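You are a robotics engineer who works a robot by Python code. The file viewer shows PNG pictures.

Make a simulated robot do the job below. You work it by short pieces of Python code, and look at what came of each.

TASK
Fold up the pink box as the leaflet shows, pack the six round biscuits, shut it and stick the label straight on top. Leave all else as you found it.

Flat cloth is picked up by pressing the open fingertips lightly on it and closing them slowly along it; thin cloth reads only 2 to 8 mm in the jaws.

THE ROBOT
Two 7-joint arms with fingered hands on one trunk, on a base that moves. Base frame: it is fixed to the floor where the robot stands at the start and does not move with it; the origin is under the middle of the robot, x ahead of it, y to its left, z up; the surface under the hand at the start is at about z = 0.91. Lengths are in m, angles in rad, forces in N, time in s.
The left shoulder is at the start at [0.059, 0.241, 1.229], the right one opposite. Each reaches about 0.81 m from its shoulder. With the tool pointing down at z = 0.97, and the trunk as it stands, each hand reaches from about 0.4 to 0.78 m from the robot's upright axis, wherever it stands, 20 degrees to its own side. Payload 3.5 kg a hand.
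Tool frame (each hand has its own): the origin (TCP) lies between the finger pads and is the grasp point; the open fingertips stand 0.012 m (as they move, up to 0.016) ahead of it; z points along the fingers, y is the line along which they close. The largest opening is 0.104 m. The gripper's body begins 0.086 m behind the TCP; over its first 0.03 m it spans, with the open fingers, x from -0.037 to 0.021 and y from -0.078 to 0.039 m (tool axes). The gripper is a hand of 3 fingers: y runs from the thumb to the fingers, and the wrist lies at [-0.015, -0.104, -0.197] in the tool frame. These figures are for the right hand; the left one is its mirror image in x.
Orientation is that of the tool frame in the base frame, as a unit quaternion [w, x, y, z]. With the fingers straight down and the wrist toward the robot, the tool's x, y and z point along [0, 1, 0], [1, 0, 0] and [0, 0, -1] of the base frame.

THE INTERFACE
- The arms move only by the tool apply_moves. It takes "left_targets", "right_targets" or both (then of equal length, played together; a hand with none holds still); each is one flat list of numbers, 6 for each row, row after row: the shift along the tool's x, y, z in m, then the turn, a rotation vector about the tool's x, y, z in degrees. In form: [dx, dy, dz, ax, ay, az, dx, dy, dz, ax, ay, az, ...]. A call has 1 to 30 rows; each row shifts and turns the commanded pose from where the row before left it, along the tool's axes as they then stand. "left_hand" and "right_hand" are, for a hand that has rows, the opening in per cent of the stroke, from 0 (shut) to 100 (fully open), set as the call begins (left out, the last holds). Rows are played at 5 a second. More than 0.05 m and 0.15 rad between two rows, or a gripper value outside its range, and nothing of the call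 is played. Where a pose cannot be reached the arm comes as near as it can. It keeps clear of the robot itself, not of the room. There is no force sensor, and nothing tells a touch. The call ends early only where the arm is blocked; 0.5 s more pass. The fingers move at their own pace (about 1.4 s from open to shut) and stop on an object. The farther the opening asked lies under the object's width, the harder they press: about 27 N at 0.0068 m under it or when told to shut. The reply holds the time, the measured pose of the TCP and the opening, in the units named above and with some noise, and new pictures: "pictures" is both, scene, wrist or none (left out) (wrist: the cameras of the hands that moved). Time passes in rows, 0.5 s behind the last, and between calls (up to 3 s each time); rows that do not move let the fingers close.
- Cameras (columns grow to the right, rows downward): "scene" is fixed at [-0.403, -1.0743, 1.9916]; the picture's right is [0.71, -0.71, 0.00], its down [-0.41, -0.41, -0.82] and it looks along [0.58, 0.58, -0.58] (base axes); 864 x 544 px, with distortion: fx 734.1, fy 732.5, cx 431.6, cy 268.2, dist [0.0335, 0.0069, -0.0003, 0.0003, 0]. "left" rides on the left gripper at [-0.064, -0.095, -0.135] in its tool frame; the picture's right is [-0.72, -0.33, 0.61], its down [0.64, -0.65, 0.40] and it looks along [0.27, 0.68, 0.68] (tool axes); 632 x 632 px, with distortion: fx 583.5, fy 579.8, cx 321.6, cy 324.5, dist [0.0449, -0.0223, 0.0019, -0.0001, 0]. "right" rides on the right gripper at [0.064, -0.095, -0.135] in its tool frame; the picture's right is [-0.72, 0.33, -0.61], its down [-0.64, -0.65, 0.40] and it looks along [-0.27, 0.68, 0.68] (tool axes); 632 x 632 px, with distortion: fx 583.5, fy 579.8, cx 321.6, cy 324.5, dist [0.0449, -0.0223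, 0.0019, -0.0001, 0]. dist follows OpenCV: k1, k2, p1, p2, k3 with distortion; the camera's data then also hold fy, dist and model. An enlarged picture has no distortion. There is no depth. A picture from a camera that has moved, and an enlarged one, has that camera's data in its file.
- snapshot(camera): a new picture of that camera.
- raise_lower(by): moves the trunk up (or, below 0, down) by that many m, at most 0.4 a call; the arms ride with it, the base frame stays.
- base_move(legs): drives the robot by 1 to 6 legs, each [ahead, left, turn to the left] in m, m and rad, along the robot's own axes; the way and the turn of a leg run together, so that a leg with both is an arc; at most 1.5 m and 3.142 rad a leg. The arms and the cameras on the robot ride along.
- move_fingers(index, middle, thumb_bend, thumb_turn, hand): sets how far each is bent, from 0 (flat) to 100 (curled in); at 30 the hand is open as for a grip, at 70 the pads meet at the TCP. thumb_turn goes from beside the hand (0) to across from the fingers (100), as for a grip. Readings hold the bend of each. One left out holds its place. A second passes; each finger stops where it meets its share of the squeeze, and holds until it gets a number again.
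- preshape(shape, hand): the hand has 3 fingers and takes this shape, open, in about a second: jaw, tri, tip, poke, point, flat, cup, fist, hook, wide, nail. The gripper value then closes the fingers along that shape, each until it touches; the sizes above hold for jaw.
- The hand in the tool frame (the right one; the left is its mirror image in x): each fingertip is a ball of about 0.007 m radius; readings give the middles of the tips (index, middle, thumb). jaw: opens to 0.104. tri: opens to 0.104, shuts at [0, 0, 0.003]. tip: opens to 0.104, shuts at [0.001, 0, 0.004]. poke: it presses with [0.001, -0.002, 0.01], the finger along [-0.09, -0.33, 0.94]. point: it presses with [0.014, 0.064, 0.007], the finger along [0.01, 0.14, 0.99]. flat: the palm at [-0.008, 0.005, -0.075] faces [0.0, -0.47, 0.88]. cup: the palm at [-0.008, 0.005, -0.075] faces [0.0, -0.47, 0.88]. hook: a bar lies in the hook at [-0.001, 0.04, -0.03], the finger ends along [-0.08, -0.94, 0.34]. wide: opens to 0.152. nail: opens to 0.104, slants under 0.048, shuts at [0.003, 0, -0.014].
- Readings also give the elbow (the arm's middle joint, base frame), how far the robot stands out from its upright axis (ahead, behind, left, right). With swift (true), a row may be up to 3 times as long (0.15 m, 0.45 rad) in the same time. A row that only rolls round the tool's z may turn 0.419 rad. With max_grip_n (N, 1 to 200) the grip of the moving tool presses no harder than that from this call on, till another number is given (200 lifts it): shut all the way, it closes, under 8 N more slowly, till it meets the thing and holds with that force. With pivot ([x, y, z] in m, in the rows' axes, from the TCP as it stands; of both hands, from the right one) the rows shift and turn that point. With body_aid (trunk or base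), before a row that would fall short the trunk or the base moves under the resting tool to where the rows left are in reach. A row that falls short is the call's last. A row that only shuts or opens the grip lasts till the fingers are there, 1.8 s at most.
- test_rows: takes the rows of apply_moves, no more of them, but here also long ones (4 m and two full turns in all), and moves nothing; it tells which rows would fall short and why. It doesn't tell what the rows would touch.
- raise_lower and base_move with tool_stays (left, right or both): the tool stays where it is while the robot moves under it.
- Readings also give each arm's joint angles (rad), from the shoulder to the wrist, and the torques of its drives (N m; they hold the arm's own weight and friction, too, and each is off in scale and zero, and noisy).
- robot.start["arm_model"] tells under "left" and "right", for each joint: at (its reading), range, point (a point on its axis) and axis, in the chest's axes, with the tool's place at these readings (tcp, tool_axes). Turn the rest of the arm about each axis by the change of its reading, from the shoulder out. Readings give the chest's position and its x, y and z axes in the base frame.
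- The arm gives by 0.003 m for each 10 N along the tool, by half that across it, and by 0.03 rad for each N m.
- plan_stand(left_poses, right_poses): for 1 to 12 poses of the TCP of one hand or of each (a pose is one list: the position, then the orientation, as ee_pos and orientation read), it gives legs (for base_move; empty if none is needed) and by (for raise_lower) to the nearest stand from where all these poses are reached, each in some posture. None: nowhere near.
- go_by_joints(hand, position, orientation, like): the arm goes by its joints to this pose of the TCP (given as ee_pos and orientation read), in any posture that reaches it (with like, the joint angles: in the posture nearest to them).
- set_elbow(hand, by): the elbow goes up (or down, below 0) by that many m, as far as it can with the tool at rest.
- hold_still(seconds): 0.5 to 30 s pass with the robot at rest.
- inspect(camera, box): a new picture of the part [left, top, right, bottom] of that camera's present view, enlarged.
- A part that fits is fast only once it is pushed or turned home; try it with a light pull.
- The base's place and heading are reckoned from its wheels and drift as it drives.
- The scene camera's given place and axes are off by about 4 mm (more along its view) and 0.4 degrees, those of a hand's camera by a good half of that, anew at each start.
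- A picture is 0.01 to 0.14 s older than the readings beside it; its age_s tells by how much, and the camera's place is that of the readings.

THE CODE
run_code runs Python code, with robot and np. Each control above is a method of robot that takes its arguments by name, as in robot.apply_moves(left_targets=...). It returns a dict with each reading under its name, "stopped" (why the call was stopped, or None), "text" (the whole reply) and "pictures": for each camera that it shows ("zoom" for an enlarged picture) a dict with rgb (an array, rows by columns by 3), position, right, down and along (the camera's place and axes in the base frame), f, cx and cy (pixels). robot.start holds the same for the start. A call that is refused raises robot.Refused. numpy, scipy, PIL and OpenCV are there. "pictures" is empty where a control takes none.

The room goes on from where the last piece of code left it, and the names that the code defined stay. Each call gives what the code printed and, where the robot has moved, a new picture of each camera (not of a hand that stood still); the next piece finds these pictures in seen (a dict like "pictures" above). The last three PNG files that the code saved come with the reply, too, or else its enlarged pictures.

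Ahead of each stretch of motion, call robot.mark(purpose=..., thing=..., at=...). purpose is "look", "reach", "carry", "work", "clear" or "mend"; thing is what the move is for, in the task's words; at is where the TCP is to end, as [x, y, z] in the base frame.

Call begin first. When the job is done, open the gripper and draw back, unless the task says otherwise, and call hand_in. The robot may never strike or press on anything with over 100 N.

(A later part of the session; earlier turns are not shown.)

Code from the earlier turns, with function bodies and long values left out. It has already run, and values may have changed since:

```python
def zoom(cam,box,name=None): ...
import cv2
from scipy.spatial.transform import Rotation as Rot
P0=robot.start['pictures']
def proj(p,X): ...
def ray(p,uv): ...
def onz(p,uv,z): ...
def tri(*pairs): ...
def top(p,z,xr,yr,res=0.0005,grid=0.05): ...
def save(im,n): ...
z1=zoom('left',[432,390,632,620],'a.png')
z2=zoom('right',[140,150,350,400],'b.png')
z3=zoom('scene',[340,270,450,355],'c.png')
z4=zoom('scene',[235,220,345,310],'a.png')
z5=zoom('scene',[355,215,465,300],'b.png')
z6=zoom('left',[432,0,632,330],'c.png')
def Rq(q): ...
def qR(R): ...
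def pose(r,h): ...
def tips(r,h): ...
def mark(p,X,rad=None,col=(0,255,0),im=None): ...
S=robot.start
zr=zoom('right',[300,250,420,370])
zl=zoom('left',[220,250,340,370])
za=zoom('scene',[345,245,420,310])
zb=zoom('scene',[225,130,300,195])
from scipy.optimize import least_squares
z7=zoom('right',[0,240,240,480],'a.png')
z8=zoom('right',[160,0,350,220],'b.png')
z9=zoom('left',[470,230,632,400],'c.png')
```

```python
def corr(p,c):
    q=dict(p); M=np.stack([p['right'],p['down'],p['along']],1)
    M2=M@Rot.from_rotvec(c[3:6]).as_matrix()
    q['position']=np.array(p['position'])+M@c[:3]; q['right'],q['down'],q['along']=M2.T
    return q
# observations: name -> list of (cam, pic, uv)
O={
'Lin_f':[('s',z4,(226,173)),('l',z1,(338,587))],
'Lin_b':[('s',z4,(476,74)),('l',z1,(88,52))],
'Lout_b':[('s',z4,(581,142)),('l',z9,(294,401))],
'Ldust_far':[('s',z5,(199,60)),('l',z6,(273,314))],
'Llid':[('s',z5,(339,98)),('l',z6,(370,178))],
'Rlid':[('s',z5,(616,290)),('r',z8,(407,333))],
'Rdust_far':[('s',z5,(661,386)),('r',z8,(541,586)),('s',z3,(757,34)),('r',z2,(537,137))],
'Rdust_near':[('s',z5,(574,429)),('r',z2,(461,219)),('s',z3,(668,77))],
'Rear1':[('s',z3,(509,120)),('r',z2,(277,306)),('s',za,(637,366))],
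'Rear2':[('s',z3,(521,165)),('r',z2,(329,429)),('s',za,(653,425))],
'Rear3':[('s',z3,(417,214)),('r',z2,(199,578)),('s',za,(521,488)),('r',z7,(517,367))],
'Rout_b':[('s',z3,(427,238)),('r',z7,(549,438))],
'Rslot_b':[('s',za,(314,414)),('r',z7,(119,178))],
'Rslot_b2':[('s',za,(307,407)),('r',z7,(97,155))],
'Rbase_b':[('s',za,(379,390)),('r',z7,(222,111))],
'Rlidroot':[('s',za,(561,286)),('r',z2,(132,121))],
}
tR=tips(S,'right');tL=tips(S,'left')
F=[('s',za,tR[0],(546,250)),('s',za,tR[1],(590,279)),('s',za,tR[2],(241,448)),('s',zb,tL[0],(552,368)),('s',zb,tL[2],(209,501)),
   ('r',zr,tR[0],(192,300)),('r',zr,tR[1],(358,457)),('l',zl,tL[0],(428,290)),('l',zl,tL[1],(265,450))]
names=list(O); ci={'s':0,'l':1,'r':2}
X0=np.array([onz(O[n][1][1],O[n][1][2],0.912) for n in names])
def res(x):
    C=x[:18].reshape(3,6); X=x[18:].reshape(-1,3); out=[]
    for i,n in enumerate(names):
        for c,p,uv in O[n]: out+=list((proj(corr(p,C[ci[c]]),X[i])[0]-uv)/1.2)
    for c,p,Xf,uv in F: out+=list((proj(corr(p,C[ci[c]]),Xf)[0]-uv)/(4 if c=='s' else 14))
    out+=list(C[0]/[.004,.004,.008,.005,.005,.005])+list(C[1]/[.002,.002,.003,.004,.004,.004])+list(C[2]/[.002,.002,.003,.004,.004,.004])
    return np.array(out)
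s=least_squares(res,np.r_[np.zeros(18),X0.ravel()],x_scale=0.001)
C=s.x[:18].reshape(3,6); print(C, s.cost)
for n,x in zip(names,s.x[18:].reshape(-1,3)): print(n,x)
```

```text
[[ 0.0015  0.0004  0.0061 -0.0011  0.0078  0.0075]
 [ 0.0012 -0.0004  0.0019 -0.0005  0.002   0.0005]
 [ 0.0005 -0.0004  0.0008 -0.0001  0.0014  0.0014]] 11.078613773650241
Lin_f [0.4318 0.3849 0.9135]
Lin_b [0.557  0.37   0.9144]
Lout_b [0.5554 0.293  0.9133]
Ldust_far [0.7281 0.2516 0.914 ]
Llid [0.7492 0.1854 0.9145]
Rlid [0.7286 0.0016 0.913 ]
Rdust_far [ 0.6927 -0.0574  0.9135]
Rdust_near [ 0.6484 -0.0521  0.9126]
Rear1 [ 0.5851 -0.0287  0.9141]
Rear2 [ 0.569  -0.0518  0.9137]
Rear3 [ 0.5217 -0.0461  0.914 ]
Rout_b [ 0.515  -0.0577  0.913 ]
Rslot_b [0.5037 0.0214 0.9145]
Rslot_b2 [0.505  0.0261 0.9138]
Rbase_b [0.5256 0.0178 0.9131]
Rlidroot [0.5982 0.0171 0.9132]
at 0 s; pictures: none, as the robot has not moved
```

```python
CC={'scene':C[0].copy(),'left':C[1].copy(),'right':C[2].copy()}
def cz(cam,box,name=None): return corr(zoom(cam,box,name),CC[cam])
def Rz(d): return Rot.from_euler('z',d,degrees=True).as_matrix()
BOX={'c':np.array([0.4685,0.1266,0.9105]),'yaw':-6.55}
def B(*p):
    p=np.asarray(p[0] if len(p)==1 else p,float); return BOX['c']+p@Rz(BOX['yaw']).T
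def Bi(X): return (np.asarray(X)-BOX['c'])@Rz(BOX['yaw'])
def topB(p,w,ur,vr,res=0.0005,grid=0.05):
    us=np.arange(ur[1],ur[0],-res); vs=np.arange(vr[1],vr[0],-res)
    V,U=np.meshgrid(vs,us); uv=proj(p,B(np.stack([U.ravel(),V.ravel(),np.full(U.size,w)],1))).astype(np.float32)
    im=cv2.remap(np.ascontiguousarray(p['rgb']),uv[:,0].reshape(U.shape),uv[:,1].reshape(U.shape),cv2.INTER_CUBIC)
    if grid:
        for x in np.arange(np.ceil(ur[0]/grid)*grid,ur[1],grid):
            r=int(round((ur[1]-x)/res)); im[r:r+1,::4]=(0,0,255); cv2.putText(im,'%.2f'%x,(2,r-2),0,0.4,(0,255,255),1)
        for y in np.arange(np.ceil(vr[0]/grid)*grid,vr[1],grid):
            c=int(round((vr[1]-y)/res)); im[::4,c:c+1]=(0,0,255); cv2.putText(im,'%.2f'%y,(c+2,12),0,0.4,(0,255,255),1)
    return im
for n,x in zip(names,s.x[18:].reshape(-1,3)): print(n,Bi(x))
zs=cz('scene',[230,195,470,360])
save(topB(zs,0.003,(-0.2,0.38),(-0.3,0.3),0.0005),'a.png')
a=topB(corr(P0['right'],CC['right']),0.003,(-0.2,0.38),(-0.3,0.3),0.0005); b=topB(corr(P0['left'],CC['left']),0.003,(-0.2,0.38),(-0.3,0.3),0.0005)
save(np.hstack([b[:,:600],a[:,600:]]),'b.png')
```

```text
Lin_f [-0.0659  0.2524  0.003 ]
Lin_b [0.0601 0.2519 0.0039]
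Lout_b [0.0674 0.1752 0.0028]
Ldust_far [0.2437 0.1538 0.0035]
Llid [0.2722 0.0904 0.004 ]
Rlid [ 0.2727 -0.0945  0.0025]
Rdust_far [ 0.2437 -0.1572  0.003 ]
Rdust_near [ 0.1991 -0.157   0.0021]
Rear1 [ 0.1335 -0.141   0.0036]
Rear2 [ 0.1202 -0.1658  0.0032]
Rear3 [ 0.0725 -0.1655  0.0035]
Rout_b [ 0.0672 -0.1778  0.0025]
Rslot_b [ 0.047  -0.1005  0.004 ]
Rslot_b2 [ 0.0477 -0.0957  0.0033]
Rbase_b [ 0.0691 -0.1016  0.0026]
Rlidroot [ 0.1413 -0.094   0.0027]
at 0 s; pictures: a.png, b.png
```

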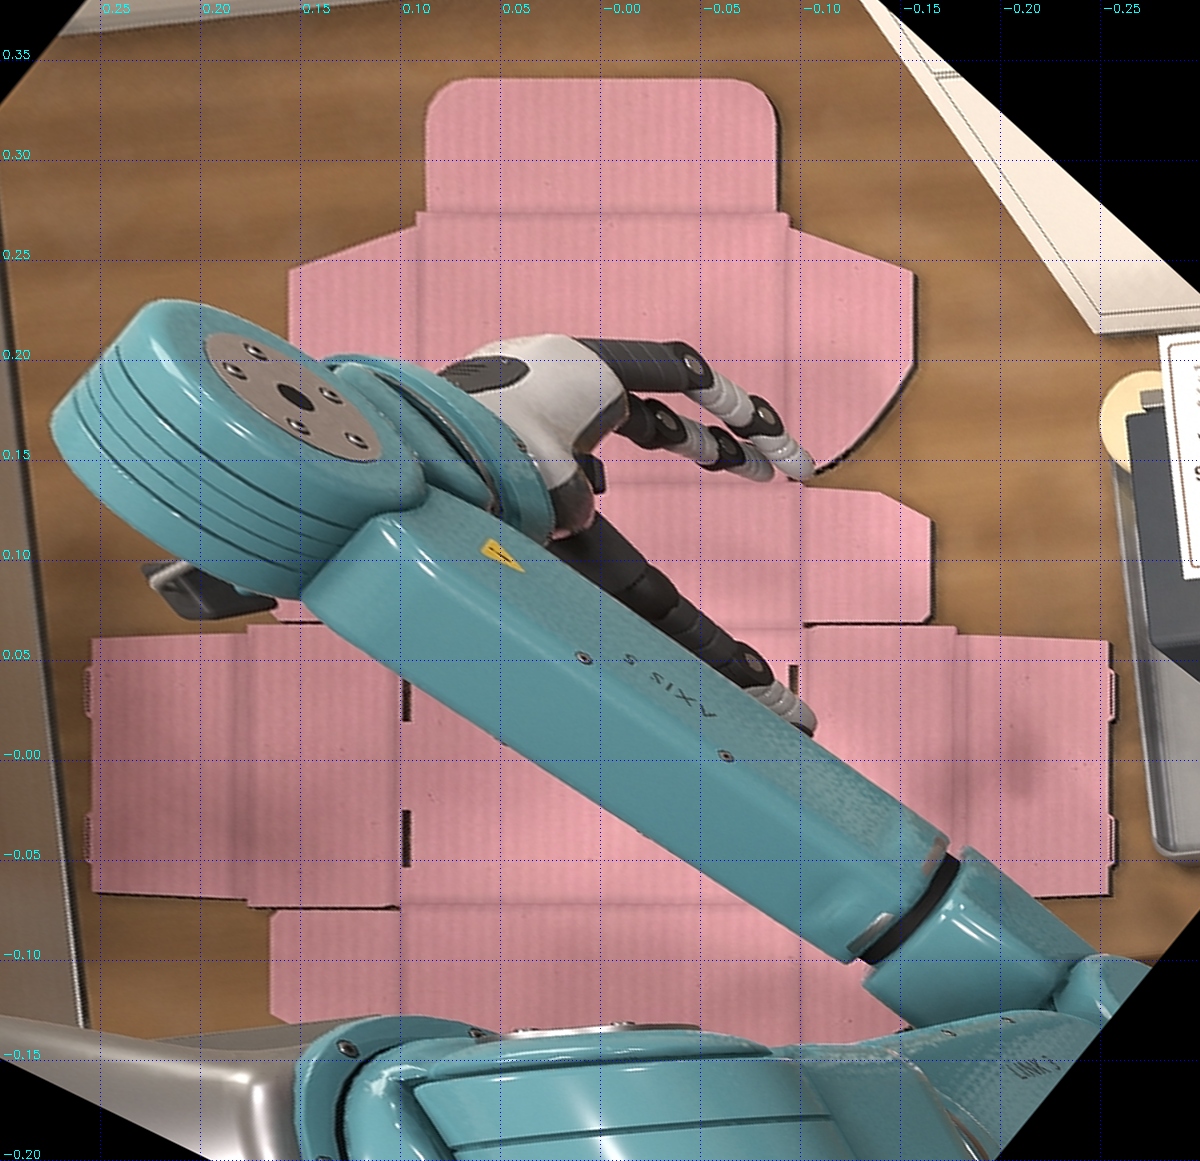

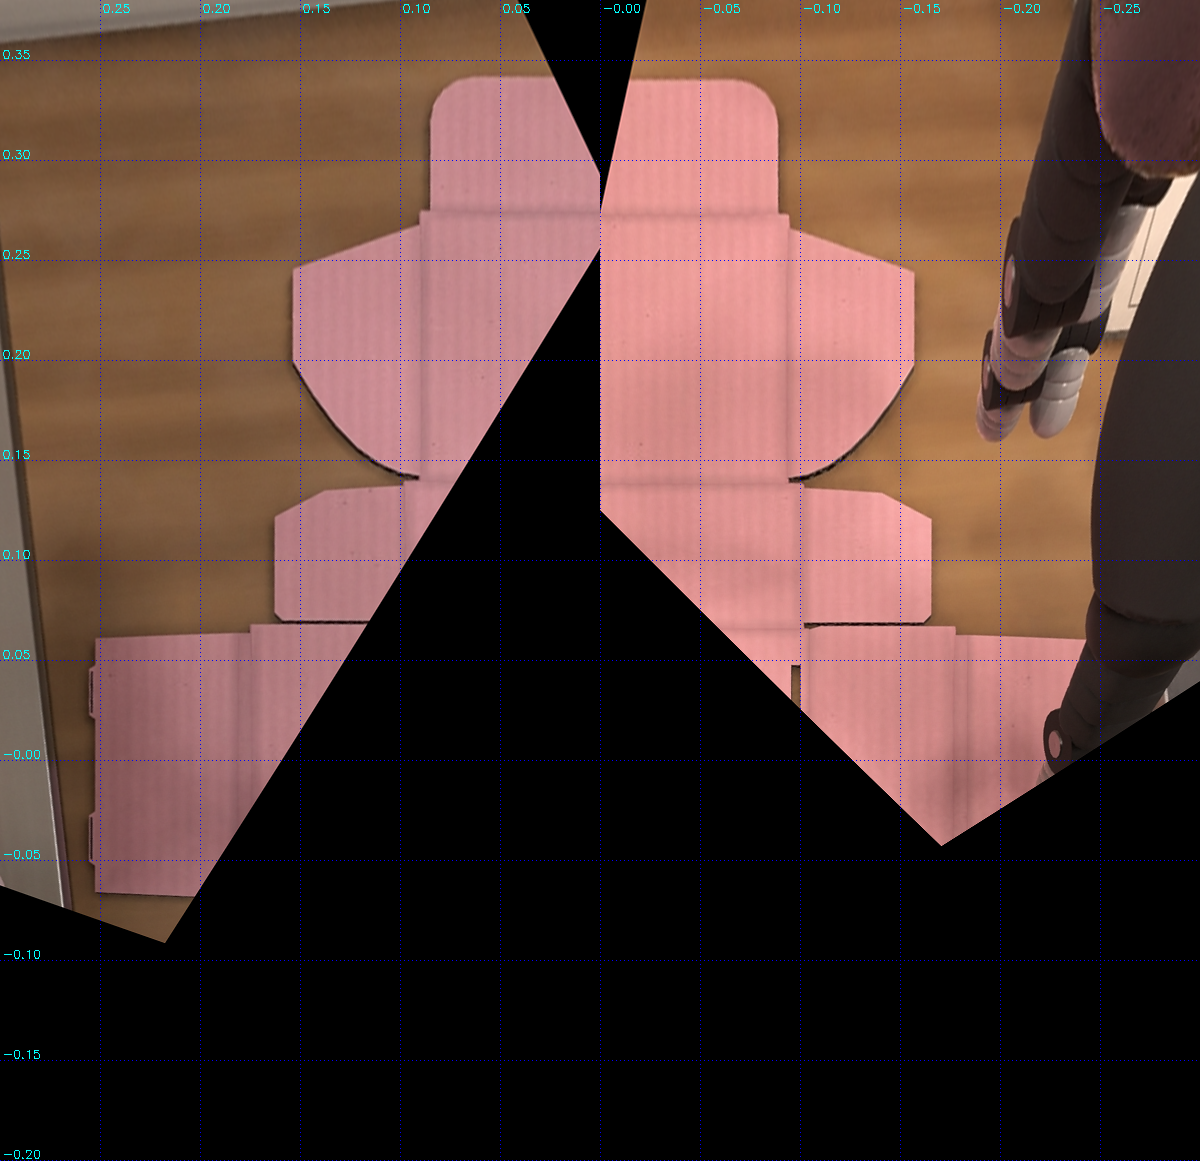

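```python
BOX['c']=B(-0.003,-0.0015,0); print(BOX)
def onplane(p,uv,P,n):
    o,d=ray(p,uv); return o+d*((P-o)@n)/(d@n)
def intool(p,uv,h,xt,r=S):
    P,R=pose(r,h); X=onplane(p,uv,P+R[:,0]*xt,R[:,0]); return (X-P)@R
zac=corr(za,CC['scene']); zbc=corr(zb,CC['scene'])
for n,uv,xt in [('iDIP',(546,218),-0.002),('iPIP',(518,160),0.002),('mDIP',(624,230),-0.021),('mPIP',(617,147),-0.024),('mMCP',(540,70),-0.02),('tIP',(273,377),-0.009),('tMP',(280,250),0.0),('tbase',(283,160),0.0),('flange',(310,60),-0.015)]:
    print(n,intool(zac,uv,'right',xt))
for n,uv,xt in [('iDIP',(546,341),-0.016),('iPIP',(516,281),-0.019),('iMCP',(452,170),-0.012),('tIP',(231,439),-0.009),('tMP',(250,325),0.0),('tbase',(275,175),0.0),('tnail',(184,518),0),('inail',(578,372),-0.006)]:
    print('L',n,intool(zbc,uv,'left',xt))
z=cz('scene',[232,170,262,198],'a.png')
z=cz('scene',[255,150,290,185],'b.png')
sc=corr(P0['scene'],CC['scene'])
for n,uv in [('tab front right',(521,476)),('tab front',(362,360)),('tab front left',(232,257)),('tab back left',(372,190)),('tab back right',(667,340)),('leaflet L',(463,298)),('leaflet R',(607,386))]: print(n,onz(sc,uv,0.9105))
```

```text
{'c': array([0.4653, 0.1255, 0.9105]), 'yaw': -6.55}
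iDIP [-0.002   0.0516 -0.0159]
iPIP [ 0.002   0.0458 -0.0361]
mDIP [-0.021   0.0628 -0.0156]
mPIP [-0.024   0.0582 -0.0468]
mMCP [-0.02    0.035  -0.0811]
tIP [-0.009  -0.0531 -0.0219]
tMP [-0.     -0.0405 -0.0518]
tbase [-0.     -0.0375 -0.0789]
flange [-0.015  -0.0389 -0.1177]
L iDIP [-0.016   0.0493 -0.0145]
L iPIP [-0.019   0.0401 -0.0387]
L iMCP [-0.012   0.0284 -0.0762]
L tIP [-0.009  -0.0547 -0.0198]
L tMP [-0.     -0.0375 -0.0465]
L tbase [-0.     -0.0217 -0.0882]
L tnail [ 0.     -0.0689  0.0039]
L inail [-0.006   0.0653  0.0056]
tab front right [ 0.3372 -0.579   0.9105]
tab front [ 0.3415 -0.1393  0.9105]
tab front left [0.3684 0.4001 0.9105]
tab back left [0.86   0.4047 0.9105]
tab back right [ 0.8582 -0.5765  0.9105]
leaflet L [ 0.6561 -0.1481  0.9105]
leaflet R [ 0.642  -0.5621  0.9105]
at 0 s; pictures: a.png, b.png
```

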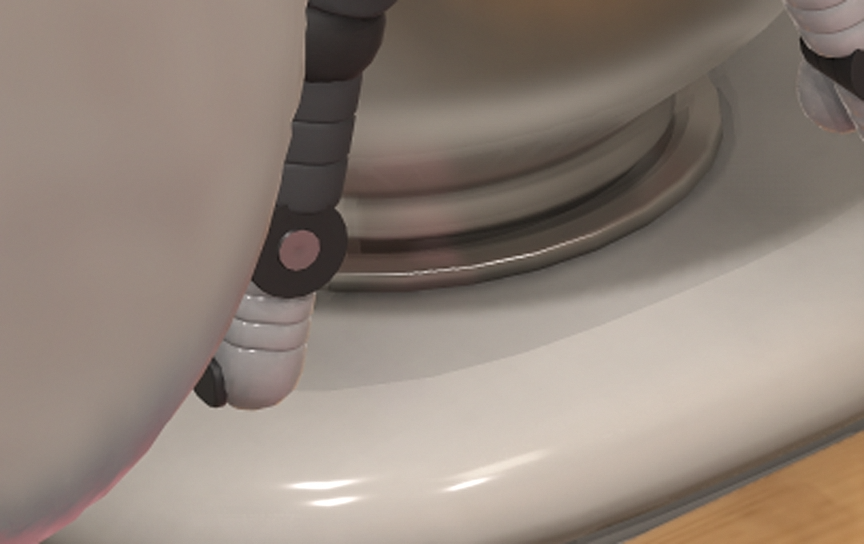

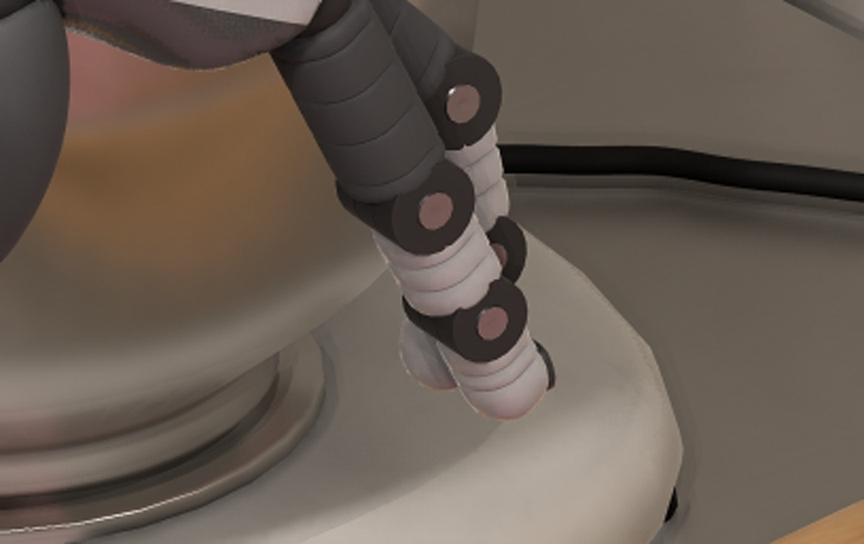

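```python
AM=robot.start['arm_model']
def rotm(a,t):
    K=np.array([[0,-a[2],a[1]],[a[2],0,-a[0]],[-a[1],a[0],0]]); return np.eye(3)+np.sin(t)*K+(1-np.cos(t))*K@K
for h in AM:
    m=AM[h]; m['A']=np.array(m['axis'])/np.linalg.norm(m['axis'],axis=1)[:,None]; m['P']=np.array(m['point']); m['rng']=np.array(m['range'])
    U_,_,V_=np.linalg.svd(np.array(m['tool_axes']).T); m['R0']=U_@V_
def fk(h,q,chest):
    m=AM[h]; R=chest[1].copy(); t=chest[0].copy(); pts=[];ax=[]
    for i in range(7):
        pts.append(R@m['P'][i]+t); ax.append(R@m['A'][i])
        Ri=rotm(m['A'][i],q[i]-m['at'][i]); t=t+R@(m['P'][i]-Ri@m['P'][i]); R=R@Ri
    return R@np.array(m['tcp'])+t,R@m['R0'],np.array(pts),np.array(ax)
def chest_of(r): return (np.array(r['chest position']),np.array(r['chest axes']).T)
def ik(h,p,R,q0,chest,it=80,center=0.02):
    q=np.array(q0,float); lo,hi=AM[h]['rng'].T; mid=(lo+hi)/2; half=(hi-lo)/2
    for k in range(it):
        t,Rc,pts,ax=fk(h,q,chest); e=np.r_[p-t,0.25*Rot.from_matrix(R@Rc.T).as_rotvec()]
        J=np.vstack([np.cross(ax,t-pts).T,0.25*ax.T])
        W=np.ones(7)
        for _ in range(2):
            Jw=J*W; Jp=Jw.T@np.linalg.inv(Jw@Jw.T+1e-4*np.eye(6)); dq=W*(Jp@e)
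            if k<it-10: dq+=W*((np.eye(7)-Jp@Jw)@(-center*5*((q-mid)/half)**5))
            W=np.where(((q>=hi-1e-6)&(dq>0))|((q<=lo+1e-6)&(dq<0)),0,W)
        q=np.clip(q+dq*min(1,0.3/max(np.abs(dq).max(),1e-9)),lo,hi)
    t,Rc,pts,ax=fk(h,q,chest)
    return q,np.linalg.norm(p-t),np.linalg.norm(Rot.from_matrix(R@Rc.T).as_rotvec()),pts
def nrm(v): v=np.asarray(v,float); return v/np.linalg.norm(v)
def Rzy(z,y):
    z=nrm(z); y=np.asarray(y,float); y=nrm(y-z*(y@z)); return np.stack([np.cross(y,z),y,z],1)
RD=Rzy([0,0,-1],[1,0,0])
def Rax(a,d): return rotm(nrm(a),np.radians(d))
def ori(yaw=0,pitch=0,roll=0):
    # yaw of tool y about vertical; pitch>0: fingers swing forward (toward tool y); roll about tool y
    return Rz(yaw)@RD@Rax([1,0,0],-pitch)@Rax([0,1,0],roll)
def study(h,lst,chest,q0=None):
    q=q0 if q0 is not None else AM[h]['at']
    for n,p,R in lst:
        q,ep,er,pts=ik(h,np.array(p),R,q,chest); lo,hi=AM[h]['rng'].T
        print('%-14s err %.3f %.2f margin %.2f q'%(n,ep,er,np.minimum(q-lo,hi-q).min()),np.round(q,2),'elb',np.round(pts[3],2),'wr',np.round(pts[5],2))
print(fk('right',S['right_joint angles'],chest_of(S))[:2], ori(0,30))
for bx,by in [(-0.1,0.04),(-0.16,0.04)]:
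    ch=(np.array([0.0364+bx,by,1.2306]),chest_of(S)[1]); print(bx,by)
    study('left',[('press',(0.435,0.13,0.925),ori(-6.5)),('drag',(0.35,0.135,0.925),ori(0)),('rock',(0.35,0.135,0.93),ori(0,12)),('hold90',(0.38,0.17,0.925),ori(-90)),('hold60',(0.38,0.17,0.925),ori(-60))],ch)
    study('right',[('mid',(0.5,0.0,0.99),Rzy([0,1,-0.4],[1,0,0])),('palm up',(0.54,0.06,0.99),Rzy([0,1,0],[0,0,-1])),('palm up20',(0.54,0.06,0.99),Rzy([0.36,1,0],[0,0,-1])),('vert',(0.4,0.06,1.0),Rzy([0,1,0],[1,0,0])),
      ('front thumb',(0.28,0.08,0.94),ori(45,45)),('front thumb',(0.28,0.08,0.94),ori(20,40)),('side thumb',(0.36,-0.06,0.94),ori(30,45)),('hold90',(0.38,0.09,0.925),ori(90)),('hold60',(0.38,0.09,0.925),ori(60))],ch)
```

```text
(array([ 0.4694, -0.0626,  1.0018]), array([[-0.0005,  1.    , -0.0012],
       [ 1.    ,  0.0005, -0.0009],
       [-0.0009, -0.0012, -1.    ]])) [[ 0.     0.866  0.5  ]
 [ 1.     0.     0.   ]
 [ 0.     0.5   -0.866]]
-0.1 0.04
press          err 0.000 0.00 margin 0.54 q [ 0.99  0.43 -1.03  1.78  0.46 -1.47  0.92] elb [0.18 0.39 1.06] wr [0.33 0.16 1.12]
drag           err 0.000 0.00 margin 0.38 q [ 1.1   0.57 -1.32  2.12  0.47 -1.63  1.37] elb [0.19 0.42 1.09] wr [0.25 0.15 1.12]
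rock           err 0.000 0.00 margin 0.29 q [ 1.03  0.6  -1.39  2.22  0.17 -1.64  1.43] elb [0.17 0.43 1.07] wr [0.21 0.15 1.1 ]
hold90         err 0.000 0.00 margin 0.91 q [ 1.27  0.72 -1.32  1.57  1.75 -1.1  -0.88] elb [0.18 0.46 1.14] wr [0.4  0.27 1.12]
hold60         err 0.000 0.00 margin 0.68 q [ 1.19  0.82 -1.28  1.83  1.29 -0.94 -0.1 ] elb [0.16 0.48 1.13] wr [0.34 0.27 1.12]
mid            err 0.000 0.00 margin 0.55 q [ 0.62  0.15 -0.22  1.44  1.1  -0.93  0.5 ] elb [ 0.13 -0.24  0.98] wr [ 0.4  -0.19  1.05]
palm up        err 0.004 0.01 margin 0.24 q [ 1.32 -0.08 -0.25  0.27  1.14 -1.4   1.58] elb [ 0.25 -0.17  1.15] wr [ 0.52 -0.14  1.1 ]
palm up20      err 0.000 0.00 margin 0.48 q [ 0.95  0.08 -0.46  1.09  1.1  -1.21  2.26] elb [ 0.2  -0.21  1.05] wr [ 0.46 -0.12  1.09]
vert           err 0.000 0.00 margin 0.79 q [ 0.72  0.6  -1.11  1.72  1.24  0.06  1.14] elb [ 0.12 -0.35  1.02] wr [ 0.3  -0.14  0.98]
front thumb    err 0.000 0.00 margin 0.30 q [ 0.1   0.4  -0.81  2.21 -0.06 -0.49  0.33] elb [-0.03 -0.3   0.94] wr [ 0.14 -0.08  1.01]
front thumb    err 0.000 0.00 margin 0.31 q [-0.04  0.11 -0.92  2.21 -0.79 -0.86  0.66] elb [-0.07 -0.21  0.93] wr [ 0.09 -0.    1.02]
side thumb     err 0.000 0.00 margin 0.33 q [ 0.12  0.67 -0.61  2.19 -0.22 -0.43  0.77] elb [-0.02 -0.37  0.98] wr [ 0.18 -0.18  1.01]
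hold90         err 0.000 0.00 margin 0.65 q [ 1.31  0.24 -1.37  1.35  1.54 -1.04 -0.59] elb [ 0.24 -0.25  1.13] wr [ 0.4  -0.01  1.12]
hold60         err 0.000 0.00 margin 0.71 q [ 1.26  0.31 -1.38  1.61  1.03 -1.01  0.25] elb [ 0.23 -0.26  1.11] wr [ 0.34 -0.01  1.12]
-0.16 0.04
press          err 0.000 0.00 margin 0.65 q [ 1.05  0.33 -0.98  1.49  0.48 -1.35  0.77] elb [0.14 0.36 1.07] wr [0.33 0.16 1.12]
drag           err 0.000 0.00 margin 0.48 q [ 1.09  0.5  -1.21  1.89  0.49 -1.53  1.19] elb [0.13 0.4  1.08] wr [0.25 0.15 1.12]
rock           err 0.000 0.00 margin 0.50 q [ 1.04  0.55 -1.28  2.01  0.22 -1.5   1.3 ] elb [0.12 0.41 1.07] wr [0.21 0.15 1.1 ]
hold90         err 0.000 0.00 margin 0.78 q [ 1.28  0.54 -1.21  1.21  1.75 -1.23 -1.06] elb [0.15 0.41 1.13] wr [0.4  0.27 1.12]
hold60         err 0.000 0.00 margin 0.98 q [ 1.2   0.67 -1.2   1.54  1.39 -0.99 -0.31] elb [0.13 0.45 1.12] wr [0.34 0.27 1.12]
mid            err 0.000 0.00 margin 0.46 q [ 0.84  0.06 -0.16  1.05  1.17 -0.92  0.28] elb [ 0.12 -0.22  1.02] wr [ 0.4  -0.19  1.05]
palm up        err 0.056 0.06 margin 0.30 q [ 1.3  -0.08 -0.19  0.33  1.02 -1.4   1.63] elb [ 0.19 -0.17  1.15] wr [ 0.46 -0.13  1.11]
palm up20      err 0.001 0.00 margin 0.16 q [ 1.35 -0.11 -0.26  0.2   1.12 -1.09  1.78] elb [ 0.19 -0.16  1.16] wr [ 0.46 -0.12  1.09]
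vert           err 0.000 0.00 margin 0.58 q [ 0.51  0.18 -0.44  1.45  1.59 -0.54  0.35] elb [ 0.04 -0.24  0.96] wr [ 0.3  -0.14  0.98]
front thumb    err 0.000 0.00 margin 0.46 q [ 0.19  0.28 -0.68  2.05  0.29 -0.49 -0.  ] elb [-0.06 -0.27  0.94] wr [ 0.14 -0.08  1.01]
front thumb    err 0.000 0.00 margin 0.43 q [ 0.1   0.06 -0.81  2.08 -0.62 -0.83  0.59] elb [-0.09 -0.2   0.93] wr [ 0.09 -0.    1.02]
side thumb     err 0.000 0.00 margin 0.52 q [ 0.3   0.6  -0.62  1.99 -0.01 -0.39  0.62] elb [-0.03 -0.36  0.98] wr [ 0.18 -0.18  1.01]
hold90         err 0.000 0.00 margin 0.49 q [ 1.35  0.09 -1.3   0.94  1.64 -1.11 -0.87] elb [ 0.18 -0.2   1.14] wr [ 0.4  -0.01  1.12]
hold60         err 0.000 0.00 margin 0.61 q [ 1.3   0.21 -1.35  1.3   1.18 -0.96 -0.  ] elb [ 0.18 -0.24  1.12] wr [ 0.34 -0.01  1.12]
at 0 s; pictures: none, as the robot has not moved
```

```python
LOG=[]
ST={'r':S}; CMD={h:pose(S,h) for h in('left','right')}
def upd(r,show=True,hs=('left','right')):
    ST['r']=r; LOG.append({k:v for k,v in r.items() if k not in('pictures','text')})
    if r.get('stopped'): print('STOPPED:',r['stopped'])
    if show:
        for h in hs:
            p,R=pose(r,h); cp,cR=CMD[h]
            print(h,'p',p,'dev mm',np.round((p-cp)*1000,1),'deg',np.round(np.degrees(Rot.from_matrix(R@cR.T).as_rotvec()),1),'w',r[h+'_grip_width'],'q',np.round(r[h+'_joint angles'],2),'tq',r[h+'_joint torques'])
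    return r
def sync(*hs):
    for h in hs or('left','right'): CMD[h]=pose(ST['r'],h)
def interp(a,b,t):
    return a[0]+(b[0]-a[0])*t, a[1]@Rot.from_rotvec(Rot.from_matrix(a[1].T@b[1]).as_rotvec()*t).as_matrix()
def seg(a,b,step=0.04,ang=0.13,n=None):
    b=(np.array(b[0],float),b[1]); d=np.linalg.norm(b[0]-a[0]); t=Rot.from_matrix(a[1].T@b[1]).magnitude()
    n=n or max(1,int(np.ceil(max(d/step,t/ang)-1e-6)))
    return [interp(a,b,(i+1)/n) for i in range(n)]
def path(h,*wps,start=None):
    cur=start or CMD[h]; out=[]
    for w in wps:
        out+=seg(cur,(w[0],w[1] if w[1] is not None else cur[1]),*w[2:]); cur=out[-1]
    return out
def curve(h,pts,R1,step=0.04,ang=0.13,start=None,n=None,rdone=1.0):
    # smooth (Bezier) way through the air to the last point, turning on the way
    a=start or CMD[h]; Pc=[a[0]]+[np.array(x,float) for x in pts]
    T=np.linspace(0,1,200)[:,None]; Q=[np.tile(x,(200,1)) for x in Pc]
    while len(Q)>1: Q=[(1-T)*Q[i]+T*Q[i+1] for i in range(len(Q)-1)]
    Q=Q[0]; L=np.r_[0,np.cumsum(np.linalg.norm(np.diff(Q,axis=0),axis=1))]
    t=Rot.from_matrix(a[1].T@R1).magnitude(); n=n or max(1,int(np.ceil(max(L[-1]/step,t/ang/rdone))))
    return [(np.array([np.interp(L[-1]*(i+1)/n,L,Q[:,k]) for k in range(3)]),interp(a,(a[0],R1),min(1,(i+1)/n/rdone))[1]) for i in range(n)]
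def rows(cur,ps):
    out=[]
    for p,R in ps:
        out+=list(cur[1].T@(p-cur[0]))+list(np.degrees(Rot.from_matrix(cur[1].T@R).as_rotvec())); cur=(p,R)
    return [round(float(x),6) for x in out]
def test(left=None,right=None):
    for h,ps in(('left',left),('right',right)):
        if ps:
            k=int(np.ceil(len(ps)/30)); ps=ps[::-1][::k][::-1]
            print(h,len(ps),robot.test_rows(**{h+'_targets':rows(CMD[h],ps)})['text'])
def go(left=None,right=None,lh=None,rh=None,show=True,**kw):
    P={h:list(ps) for h,ps in(('left',left),('right',right)) if ps}
    n=max(len(v) for v in P.values())
    for h in P: P[h]+=[P[h][-1]]*(n-len(P[h]))
    for i in range(0,n,30):
        a=dict(kw)
        for h in P: a[h+'_targets']=rows(CMD[h],P[h][i:i+30])
        if i==0:
            if lh is not None: a['left_hand']=float(lh)
            if rh is not None: a['right_hand']=float(rh)
        r=robot.apply_moves(**a)
        for h in P: CMD[h]=P[h][i:i+30][-1]
        upd(r,show and (i+30>=n or bool(r.get('stopped'))),tuple(P))
        if r.get('stopped'): print(r['text']); raise RuntimeError('stopped')
    return r
def snap(cam): return corr(robot.snapshot(camera=cam)['pictures'][cam],CC[cam])
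def mk(purpose,thing,at): robot.mark(purpose=purpose,thing=thing,at=[round(float(x),4) for x in at])
mk('reach','pink box',[0.435,0.13,0.925])
r=robot.base_move(legs=[[-0.11,0.04,0.0]]); upd(r,False); sync(); print(r['text'])
```

```text
clock: 1.5
left_ee_pos: [0.3358, 0.3949, 1.1223]
left_orientation: [0.0, 0.706, 0.708, 0.0]
left_grip_width: 0.104
left_shape: jaw
left_bend: [30.0, 30.0, 30.0, 97.0]
left_fingertips: [[-0.0055, 0.0582, 0.0021], [0.0108, 0.0587, 0.0043], [0.0001, -0.0595, 0.0018]]
left_joint angles: [0.806, 0.946, -0.059, 2.164, 1.035, -1.908, 0.536]
left_joint torques: [9.03, 5.57, 4.22, 1.46, -0.31, 0.64, 0.09]
left_elbow: [0.0845, 0.523, 1.112]
right_ee_pos: [0.3576, -0.0225, 1.0041]
right_orientation: [0.0, 0.707, 0.707, 0.0]
right_grip_width: 0.1035
right_shape: jaw
right_bend: [30.0, 30.0, 30.0, 97.0]
right_fingertips: [[0.0063, 0.0582, 0.003], [-0.0108, 0.0593, 0.0044], [-0.0004, -0.0591, 0.0024]]
right_joint angles: [0.62, -0.131, -0.503, 2.066, -0.197, -2.004, 0.405]
right_joint torques: [12.42, -4.48, 0.22, 3.24, -0.2, 0.3, 0.05]
right_elbow: [0.1178, -0.1456, 0.9811]
trunk travel left (down, up): [-0.325, 0.429]
robot x, y, heading: [-0.1149, 0.0439, 0.001]
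stands out: [0.544, 0.24, 0.562, 0.299]
chest position: [-0.0714, 0.0408, 1.2313]
chest axes: [[0.9942, 0.001, -0.1076], [-0.001, 1.0, -0.0001], [0.1076, 0.0002, 0.9942]]
at 2 s; pictures: scene, right, left
```

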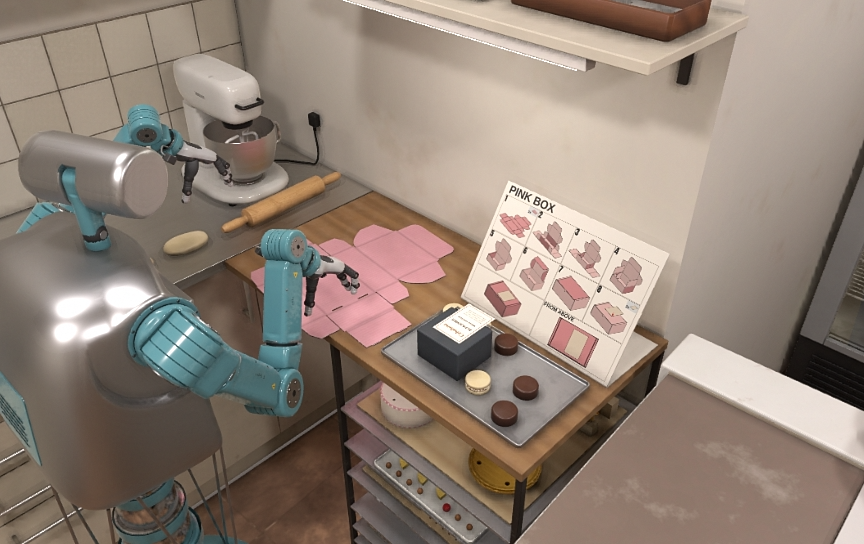

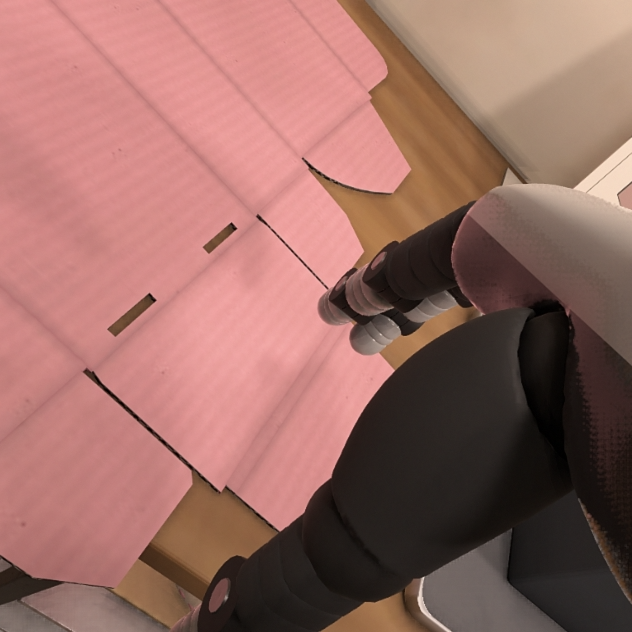

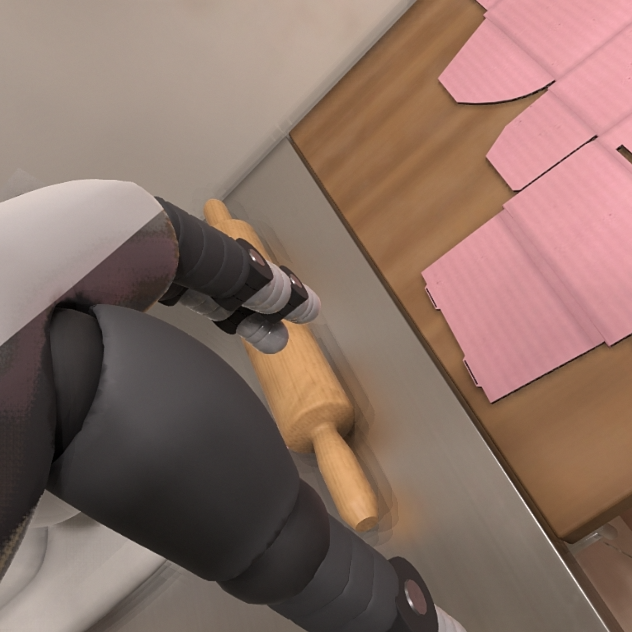

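```python
D=dict(a=0.0685,b=0.1025,h=0.073,ev=0.0985,lid=0.1345,dv=0.0905,tk=0.068,so=0.0725,st=0.0065,si=0.072,t=0.003)
ANG=dict(F=0,K=0,FL=0,FR=0,KL=0,KR=0,lid=0,tuck=0,dL=0,dR=0,L=0,Ls=0,Li=0,R=0,Rs=0,Ri=0)
HW=0.0015  # hinge height over the underside
def hinge(T,p,ax,deg):
    R=Rax(ax,deg); p=np.array(p,float); return (T[0]@R,T[1]+T[0]@(p-R@p))
def frames(A,T0=None):
    a,b,h=D['a'],D['b'],D['h']; T={'base':T0 or (np.eye(3),np.zeros(3))}
    T['F']=hinge(T['base'],[-a,0,HW],[0,1,0],A['F']); T['K']=hinge(T['base'],[a,0,HW],[0,-1,0],A['K'])
    T['lid']=hinge(T['K'],[a+h,0,HW],[0,-1,0],A['lid']); T['tuck']=hinge(T['lid'],[a+h+D['lid'],0,HW],[0,-1,0],A['tuck'])
    for n,s in(('L',1),('R',-1)):
        ax=[s,0,0]
        T['F'+n]=hinge(T['F'],[0,s*D['ev'],HW],ax,A['F'+n]); T['K'+n]=hinge(T['K'],[0,s*D['ev'],HW],ax,A['K'+n])
        T['d'+n]=hinge(T['lid'],[0,s*D['dv'],HW],ax,A['d'+n])
        T[n]=hinge(T['base'],[0,s*b,HW],ax,A[n]); T[n+'s']=hinge(T[n],[0,s*(b+D['so']),HW],ax,A[n+'s']); T[n+'i']=hinge(T[n+'s'],[0,s*(b+D['so']+D['st']),HW],ax,A[n+'i'])
    return T
def polys():
    a,b,h=D['a'],D['b'],D['h']; u1=a+h;u2=u1+D['lid'];u3=u2+D['tk']; ev=D['ev']; dv=D['dv']
    P={'base':[(-a,-b),(a,-b),(a,b),(-a,b)],'F':[(-a,-.1),(-u1,-.1),(-u1,.1),(-a,.1)],'K':[(a,-.1),(u1,-.1),(u1,.1),(a,.1)],
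       'lid':[(u1,-.092),(u2,-.092),(u2,.092),(u1,.092)],'tuck':[(u2,-.087),(u3-.02,-.087),(u3-.006,-.08),(u3,-.066),(u3,.066),(u3-.006,.08),(u3-.02,.087),(u2,.087)]}
    for n,s in(('L',1),('R',-1)):
        ear=[(.072,ev),(.0725,.1605),(.0755,.164),(.123,.164),(.1365,.1395),(.1395,ev)]
        P['K'+n]=[(u,s*v) for u,v in ear]; P['F'+n]=[(-u,s*v) for u,v in ear]
        P['d'+n]=[(u,s*v) for u,v in[(.1445,dv),(.149,.107),(.162,.125),(.18,.141),(.202,.1555),(.247,.1555),(.27,dv)]]
        v1=b+D['so'];v2=v1+D['st'];v3=v2+D['si']
        P[n]=[(u,s*v) for u,v in[(-.0703,b),(-.0703,v1),(.0703,v1),(.0703,b)]]
        P[n+'s']=[(u,s*v) for u,v in[(-.066,v1),(-.066,v2),(.066,v2),(.066,v1)]]
        P[n+'i']=[(u,s*v) for u,v in[(-.066,v2),(-.063,v3),(-.05,v3),(-.048,v3+.0035),(-.0235,v3+.0035),(-.0215,v3),(.0215,v3),(.0235,v3+.0035),(.048,v3+.0035),(.05,v3),(.063,v3),(.066,v2)]]
    return P
def pt(name,u,v,w=0.003,A=None,T0=None):
    T=frames(A or ANG,T0)[name]; return B(T[0]@np.array([u,v,w])+T[1])
def model(A=None,w=0.003,T0=None):
    T=frames(A or ANG,T0); M={n:B(np.array([(u,v,w) for u,v in p])@T[n][0].T+T[n][1]) for n,p in polys().items()}
    for i,(su,sv) in enumerate([(1,1),(1,-1),(-1,1),(-1,-1)]):
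        M['slot%d'%i]=B(np.array([(su*u,sv*v,0.003) for u,v in[(.0225,.094),(.05,.094),(.05,.099),(.0225,.099)]])@T['base'][0].T+T['base'][1])
    return M
def polyline(im,p,X,col,closed=True):
    X=np.asarray(X,float); X=np.vstack([X,X[:1]]) if closed else X
    for a,b in zip(X[:-1],X[1:]):
        Q=np.linspace(a,b,8); ok=((Q-p['position'])@p['along'])>0.02; uv=proj(p,Q); ok&=np.abs(uv).max(1)<4000
        if ok.sum()>1: cv2.polylines(im,[(uv[ok]*16).astype(np.int32)],False,col,1,cv2.LINE_AA,4)
def over(p,A=None,w=0.003,T0=None,only=None):
    im=np.ascontiguousarray(p['rgb']).copy()
    for n,X in model(A,w,T0).items():
        if only is None or n in only: polyline(im,p,X,(0,255,0))
    return im
for i in range(4): print(robot.snapshot(camera='right')['pictures']['right']['position'])
print(robot.snapshot(camera='right').keys())
pr=snap('right');pl=snap('left')
save(np.hstack([over(pl),over(pr)]),'a.png')
zs=cz('scene',[215,205,470,360]); im=over(zs); im=mark(zs,tips(ST['r'],'right'),0.007,im=im); save(im,'b.png')
print('table edge', onz(pr,(152,543),0.9105),onz(pr,(200,573),0.9105),onz(pl,(563,539),0.9105),onz(pl,(632,503),0.9105))
```

```text
[0.2619 0.043  1.1391]
[0.2619 0.043  1.1391]
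[0.2619 0.043  1.1391]
[0.2619 0.043  1.1391]
dict_keys(['stopped', 'text', 'taken', 'pictures'])
table edge [ 0.3418 -0.0256  0.9105] [ 0.3426 -0.049   0.9105] [0.3412 0.3964 0.9105] [0.338  0.3559 0.9105]
at 2 s; pictures: a.png, b.png
```

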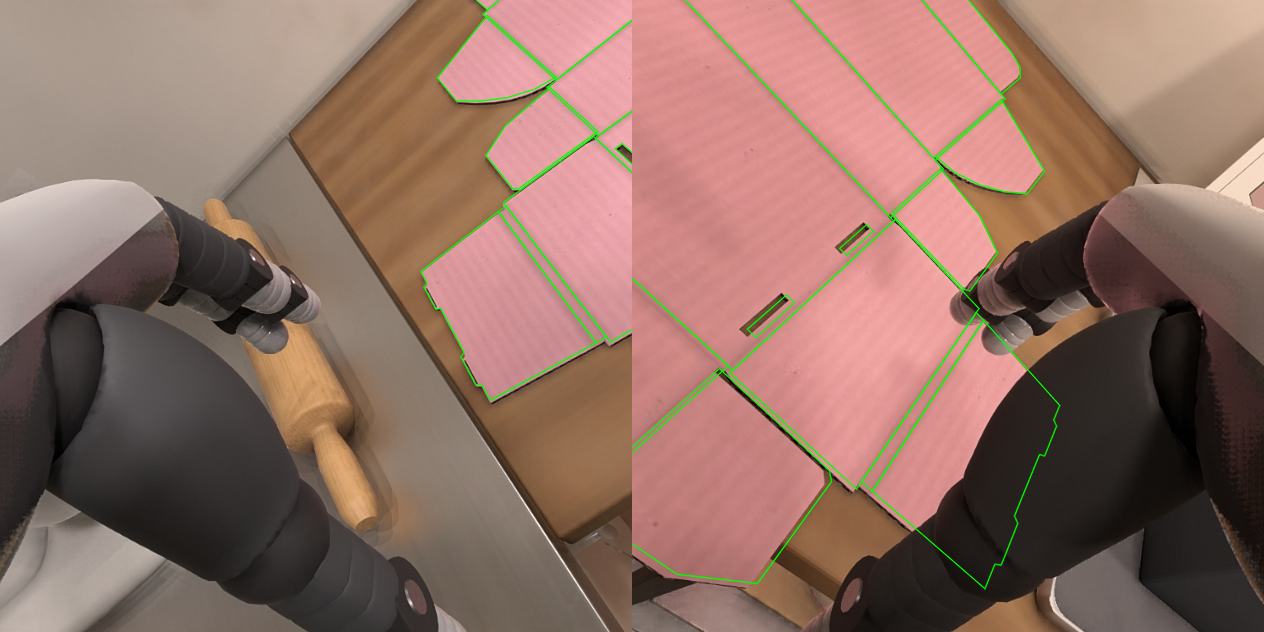

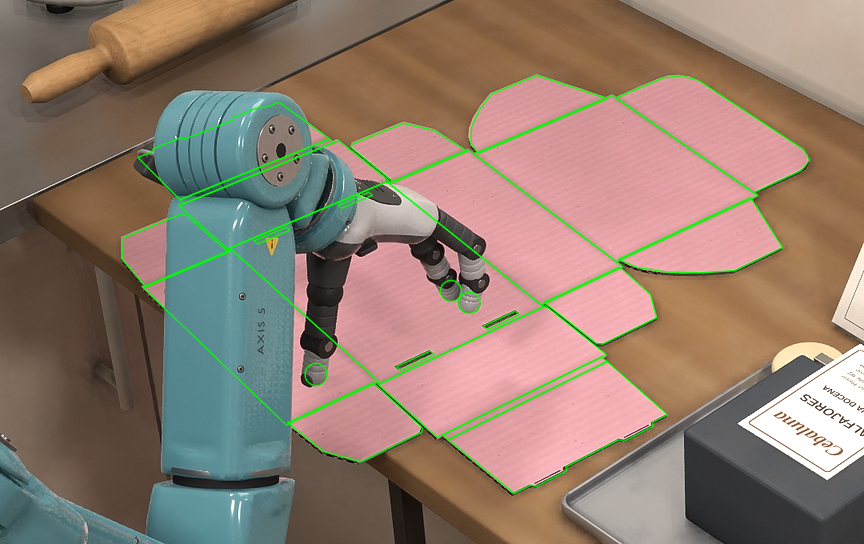

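```python
TE=0.341; ZT=0.9105
def Rpalm(yaw=20,slope=15,roll=0):
    # right hand pointing left; roll 0 = palm up, 90 = fingers on the far side
    z=Rz(-yaw)@np.array([0,np.cos(np.radians(slope)),-np.sin(np.radians(slope))])
    return Rax(z,-roll)@Rzy(z,[0,0,-1])
print(Rpalm(0,0,90))
RR=Rpalm(); ftip=np.array([-0.002,0.059,0.004])
pR=np.array([0.50,-0.085,0.965])-RR@ftip
pL=B(-0.0255,0.02,0.003+0.016+0.014)
R_=curve('right',[CMD['right'][0]+[0.03,-0.07,0.05],pR],RR,ang=0.14)
L_=curve('left',[pL+[0,0.05,0.17],pL],ori(BOX['yaw']),n=len(R_)+1)
print(len(R_),pR,pL); test(L_,R_)
ch=chest_of(ST['r'])
study('right',[(str(i),)+R_[i] for i in range(0,len(R_),3)]+[('end',)+R_[-1]],ch)
print([round(float(np.linalg.norm((l[0]+l[1]@[-.064,-.095,-.135])-(r_[0]+r_[1]@[.064,-.095,-.135]))),3) for l,r_ in zip(L_,R_)])
```

```text
[[ 0.  1.  0.]
 [ 0.  0.  1.]
 [ 1. -0.  0.]]
16 [ 0.5058 -0.075   1.023 ] [0.4423 0.1482 0.9435]
left 17 every row is in reach
left fingertips at the last pose, as now bent (base frame): [[0.499, 0.135, 0.941], [0.502, 0.152, 0.94], [0.384, 0.154, 0.942]]
right 16 right hand would fall short: row 1, 2, 3, 4, 5, 6, 7, 8, 9, 10, 11, 12, 13, 14, 15, 16 (row 1: the arm would meet the robot's body; short by 0.004 m and 0.035 rad; another posture of the arm reaches the last pose; with body_aid the robot looks for a place from which the rows are in reach)
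right fingertips at the last pose, as now bent (base frame): [[0.508, -0.088, 0.965], [0.492, -0.081, 0.963], [0.512, -0.058, 1.078]]
0              err 0.000 0.00 margin 0.00 q [ 0.58 -0.31 -0.32  2.05 -0.36 -2.01  0.27] elb [ 0.1  -0.1   0.99] wr [ 0.27 -0.05  1.21]
3              err 0.016 0.06 margin 0.00 q [ 0.66 -0.4  -0.06  1.95 -0.38 -2.01  0.43] elb [ 0.12 -0.08  1.01] wr [ 0.31 -0.1   1.22]
6              err 0.105 0.20 margin 0.00 q [ 0.86 -0.4   0.38  1.78 -0.6  -2.01  0.44] elb [ 0.16 -0.09  1.04] wr [ 0.36 -0.2   1.21]
9              err 0.029 0.06 margin 0.00 q [ 0.95 -0.4   0.39  1.55 -0.26 -2.01  0.98] elb [ 0.18 -0.09  1.06] wr [ 0.4  -0.18  1.21]
12             err 0.017 0.03 margin 0.00 q [ 1.07 -0.4   0.6   1.4  -0.24 -2.01  1.29] elb [ 0.2  -0.1   1.09] wr [ 0.43 -0.21  1.19]
15             err 0.000 0.00 margin 0.17 q [ 0.93  0.07 -0.02  1.34  0.72 -1.84  2.2 ] elb [ 0.19 -0.22  1.04] wr [ 0.44 -0.22  1.18]
end            err 0.000 0.00 margin 0.43 q [ 1.    0.37 -0.44  1.34  1.14 -1.58  2.39] elb [ 0.19 -0.3   1.07] wr [ 0.44 -0.22  1.18]
[0.301, 0.292, 0.287, 0.284, 0.284, 0.286, 0.29, 0.295, 0.301, 0.309, 0.316, 0.324, 0.333, 0.341, 0.349, 0.356]
at 2 s; pictures: scene
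```

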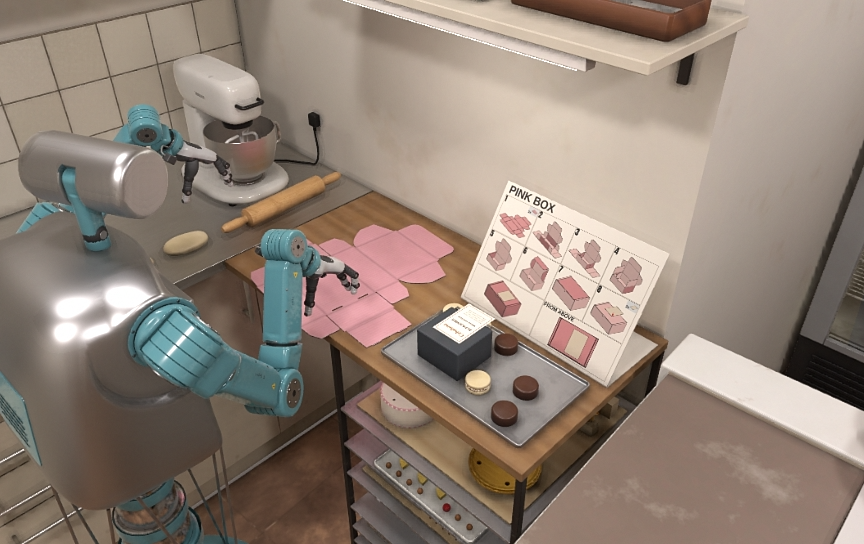

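```python
def qnow(h): return np.array(ST['r'][h+'_joint angles'])
def jpath(h,p,R,qg=None,lift=0.0,step=0.042,ang=0.14,start=None,q0=None,n=None,bump=None):
    ch=chest_of(ST['r']); a=start or CMD[h]; q0=qnow(h) if q0 is None else q0
    q0=ik(h,a[0],a[1],q0,ch,center=0)[0]
    q1,ep,er,_=ik(h,np.array(p),R,q0 if qg is None else qg,ch,center=0.02 if qg is None else 0.0)
    T=np.linspace(0,1,121); Fk=[fk(h,q0+(q1-q0)*t,ch)[:2] for t in T]
    e0=a[0]-Fk[0][0]; e1=np.array(p)-Fk[-1][0]; r0=Rot.from_matrix(a[1]@Fk[0][1].T).as_rotvec(); r1=Rot.from_matrix(R@Fk[-1][1].T).as_rotvec()
    bv=np.array([0,0,lift])+(0 if bump is None else np.array(bump))
    Ps=[(f[0]+e0*(1-t)+e1*t+bv*np.sin(np.pi*t),Rot.from_rotvec(r0*(1-t)+r1*t).as_matrix()@f[1]) for f,t in zip(Fk,T)]
    return resample(Ps,step,ang,n)
def resample(Ps,step=0.042,ang=0.14,n=None):
    c=np.r_[0,np.cumsum([max(np.linalg.norm(b[0]-a[0])/step,Rot.from_matrix(a[1].T@b[1]).magnitude()/ang,1e-9) for a,b in zip(Ps[:-1],Ps[1:])])]
    n=max(n or 1,int(np.ceil(c[-1]))); out=[]
    for i in range(1,n+1):
        x=np.interp(c[-1]*i/n,c,np.arange(len(Ps))); k=min(int(x),len(Ps)-2); out.append(interp(Ps[k],Ps[k+1],x-k))
    return out
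R_=jpath('right',pR,RR,qg=[1.,0.37,-0.44,1.34,1.14,-1.58,2.39],lift=0.02)
for p,R in R_: print(p,p+R@ftip, p+R@[0,-.06,0])
test(None,R_)
L_=curve('left',[pL+[0,0.05,0.17],pL],ori(BOX['yaw']),n=len(R_)+1)
print([round(float(np.linalg.norm((l[0]+l[1]@[-.064,-.095,-.135])-(r_[0]+r_[1]@[.064,-.095,-.135]))),3) for l,r_ in zip(L_,R_)])
```

```text
[ 0.3712 -0.0137  1.0012] [ 0.4297 -0.0197  0.9945] [ 0.3114 -0.0092  1.0037]
[ 0.3826 -0.0079  0.9991] [ 0.44   -0.0178  0.9889] [0.3235 0.001  1.0051]
[ 0.3925 -0.0045  0.9976] [ 0.4483 -0.018   0.9834] [0.3349 0.0087 1.0077]
[ 0.4017 -0.003   0.9968] [ 0.4552 -0.0199  0.9782] [0.3461 0.0142 1.0114]
[ 0.4104 -0.0031  0.9966] [ 0.4611 -0.023   0.9733] [0.3575 0.0176 1.016 ]
[ 0.4189 -0.0045  0.9969] [ 0.466  -0.0269  0.9689] [0.3694 0.0191 1.0211]
[ 0.4274 -0.0072  0.9976] [ 0.4704 -0.0316  0.965 ] [0.3819 0.0189 1.0268]
[ 0.4359 -0.0111  0.9988] [ 0.4743 -0.0367  0.9617] [0.395  0.0168 1.0327]
[ 0.4445 -0.0159  1.0004] [ 0.4778 -0.0422  0.9591] [0.4087 0.013  1.0389]
[ 0.4532 -0.0218  1.0023] [ 0.4811 -0.0479  0.9572] [0.4229 0.0075 1.0451]
[ 0.4619 -0.0285  1.0047] [ 0.4842 -0.0538  0.9561] [0.4375 0.0003 1.0514]
[ 0.4708 -0.0362  1.0075] [ 0.4873 -0.0598  0.9559] [ 0.4523 -0.0087  1.0576]
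[ 0.4796 -0.0447  1.0107] [ 0.4903 -0.0659  0.9566] [ 0.4673 -0.0193  1.0637]
[ 0.4885 -0.054   1.0144] [ 0.4934 -0.0722  0.9583] [ 0.4822 -0.0315  1.0696]
[ 0.4972 -0.0641  1.0185] [ 0.4967 -0.0785  0.9611] [ 0.4968 -0.0452  1.0754]
[ 0.5058 -0.075   1.023 ] [ 0.5   -0.085  0.965] [ 0.5111 -0.0604  1.081 ]
right 16 every row is in reach
right fingertips at the last pose, as now bent (base frame): [[0.508, -0.087, 0.965], [0.492, -0.081, 0.963], [0.512, -0.058, 1.078]]
[0.295, 0.28, 0.269, 0.261, 0.256, 0.254, 0.255, 0.258, 0.263, 0.271, 0.281, 0.293, 0.306, 0.322, 0.338, 0.356]
at 2 s; pictures: scene
```

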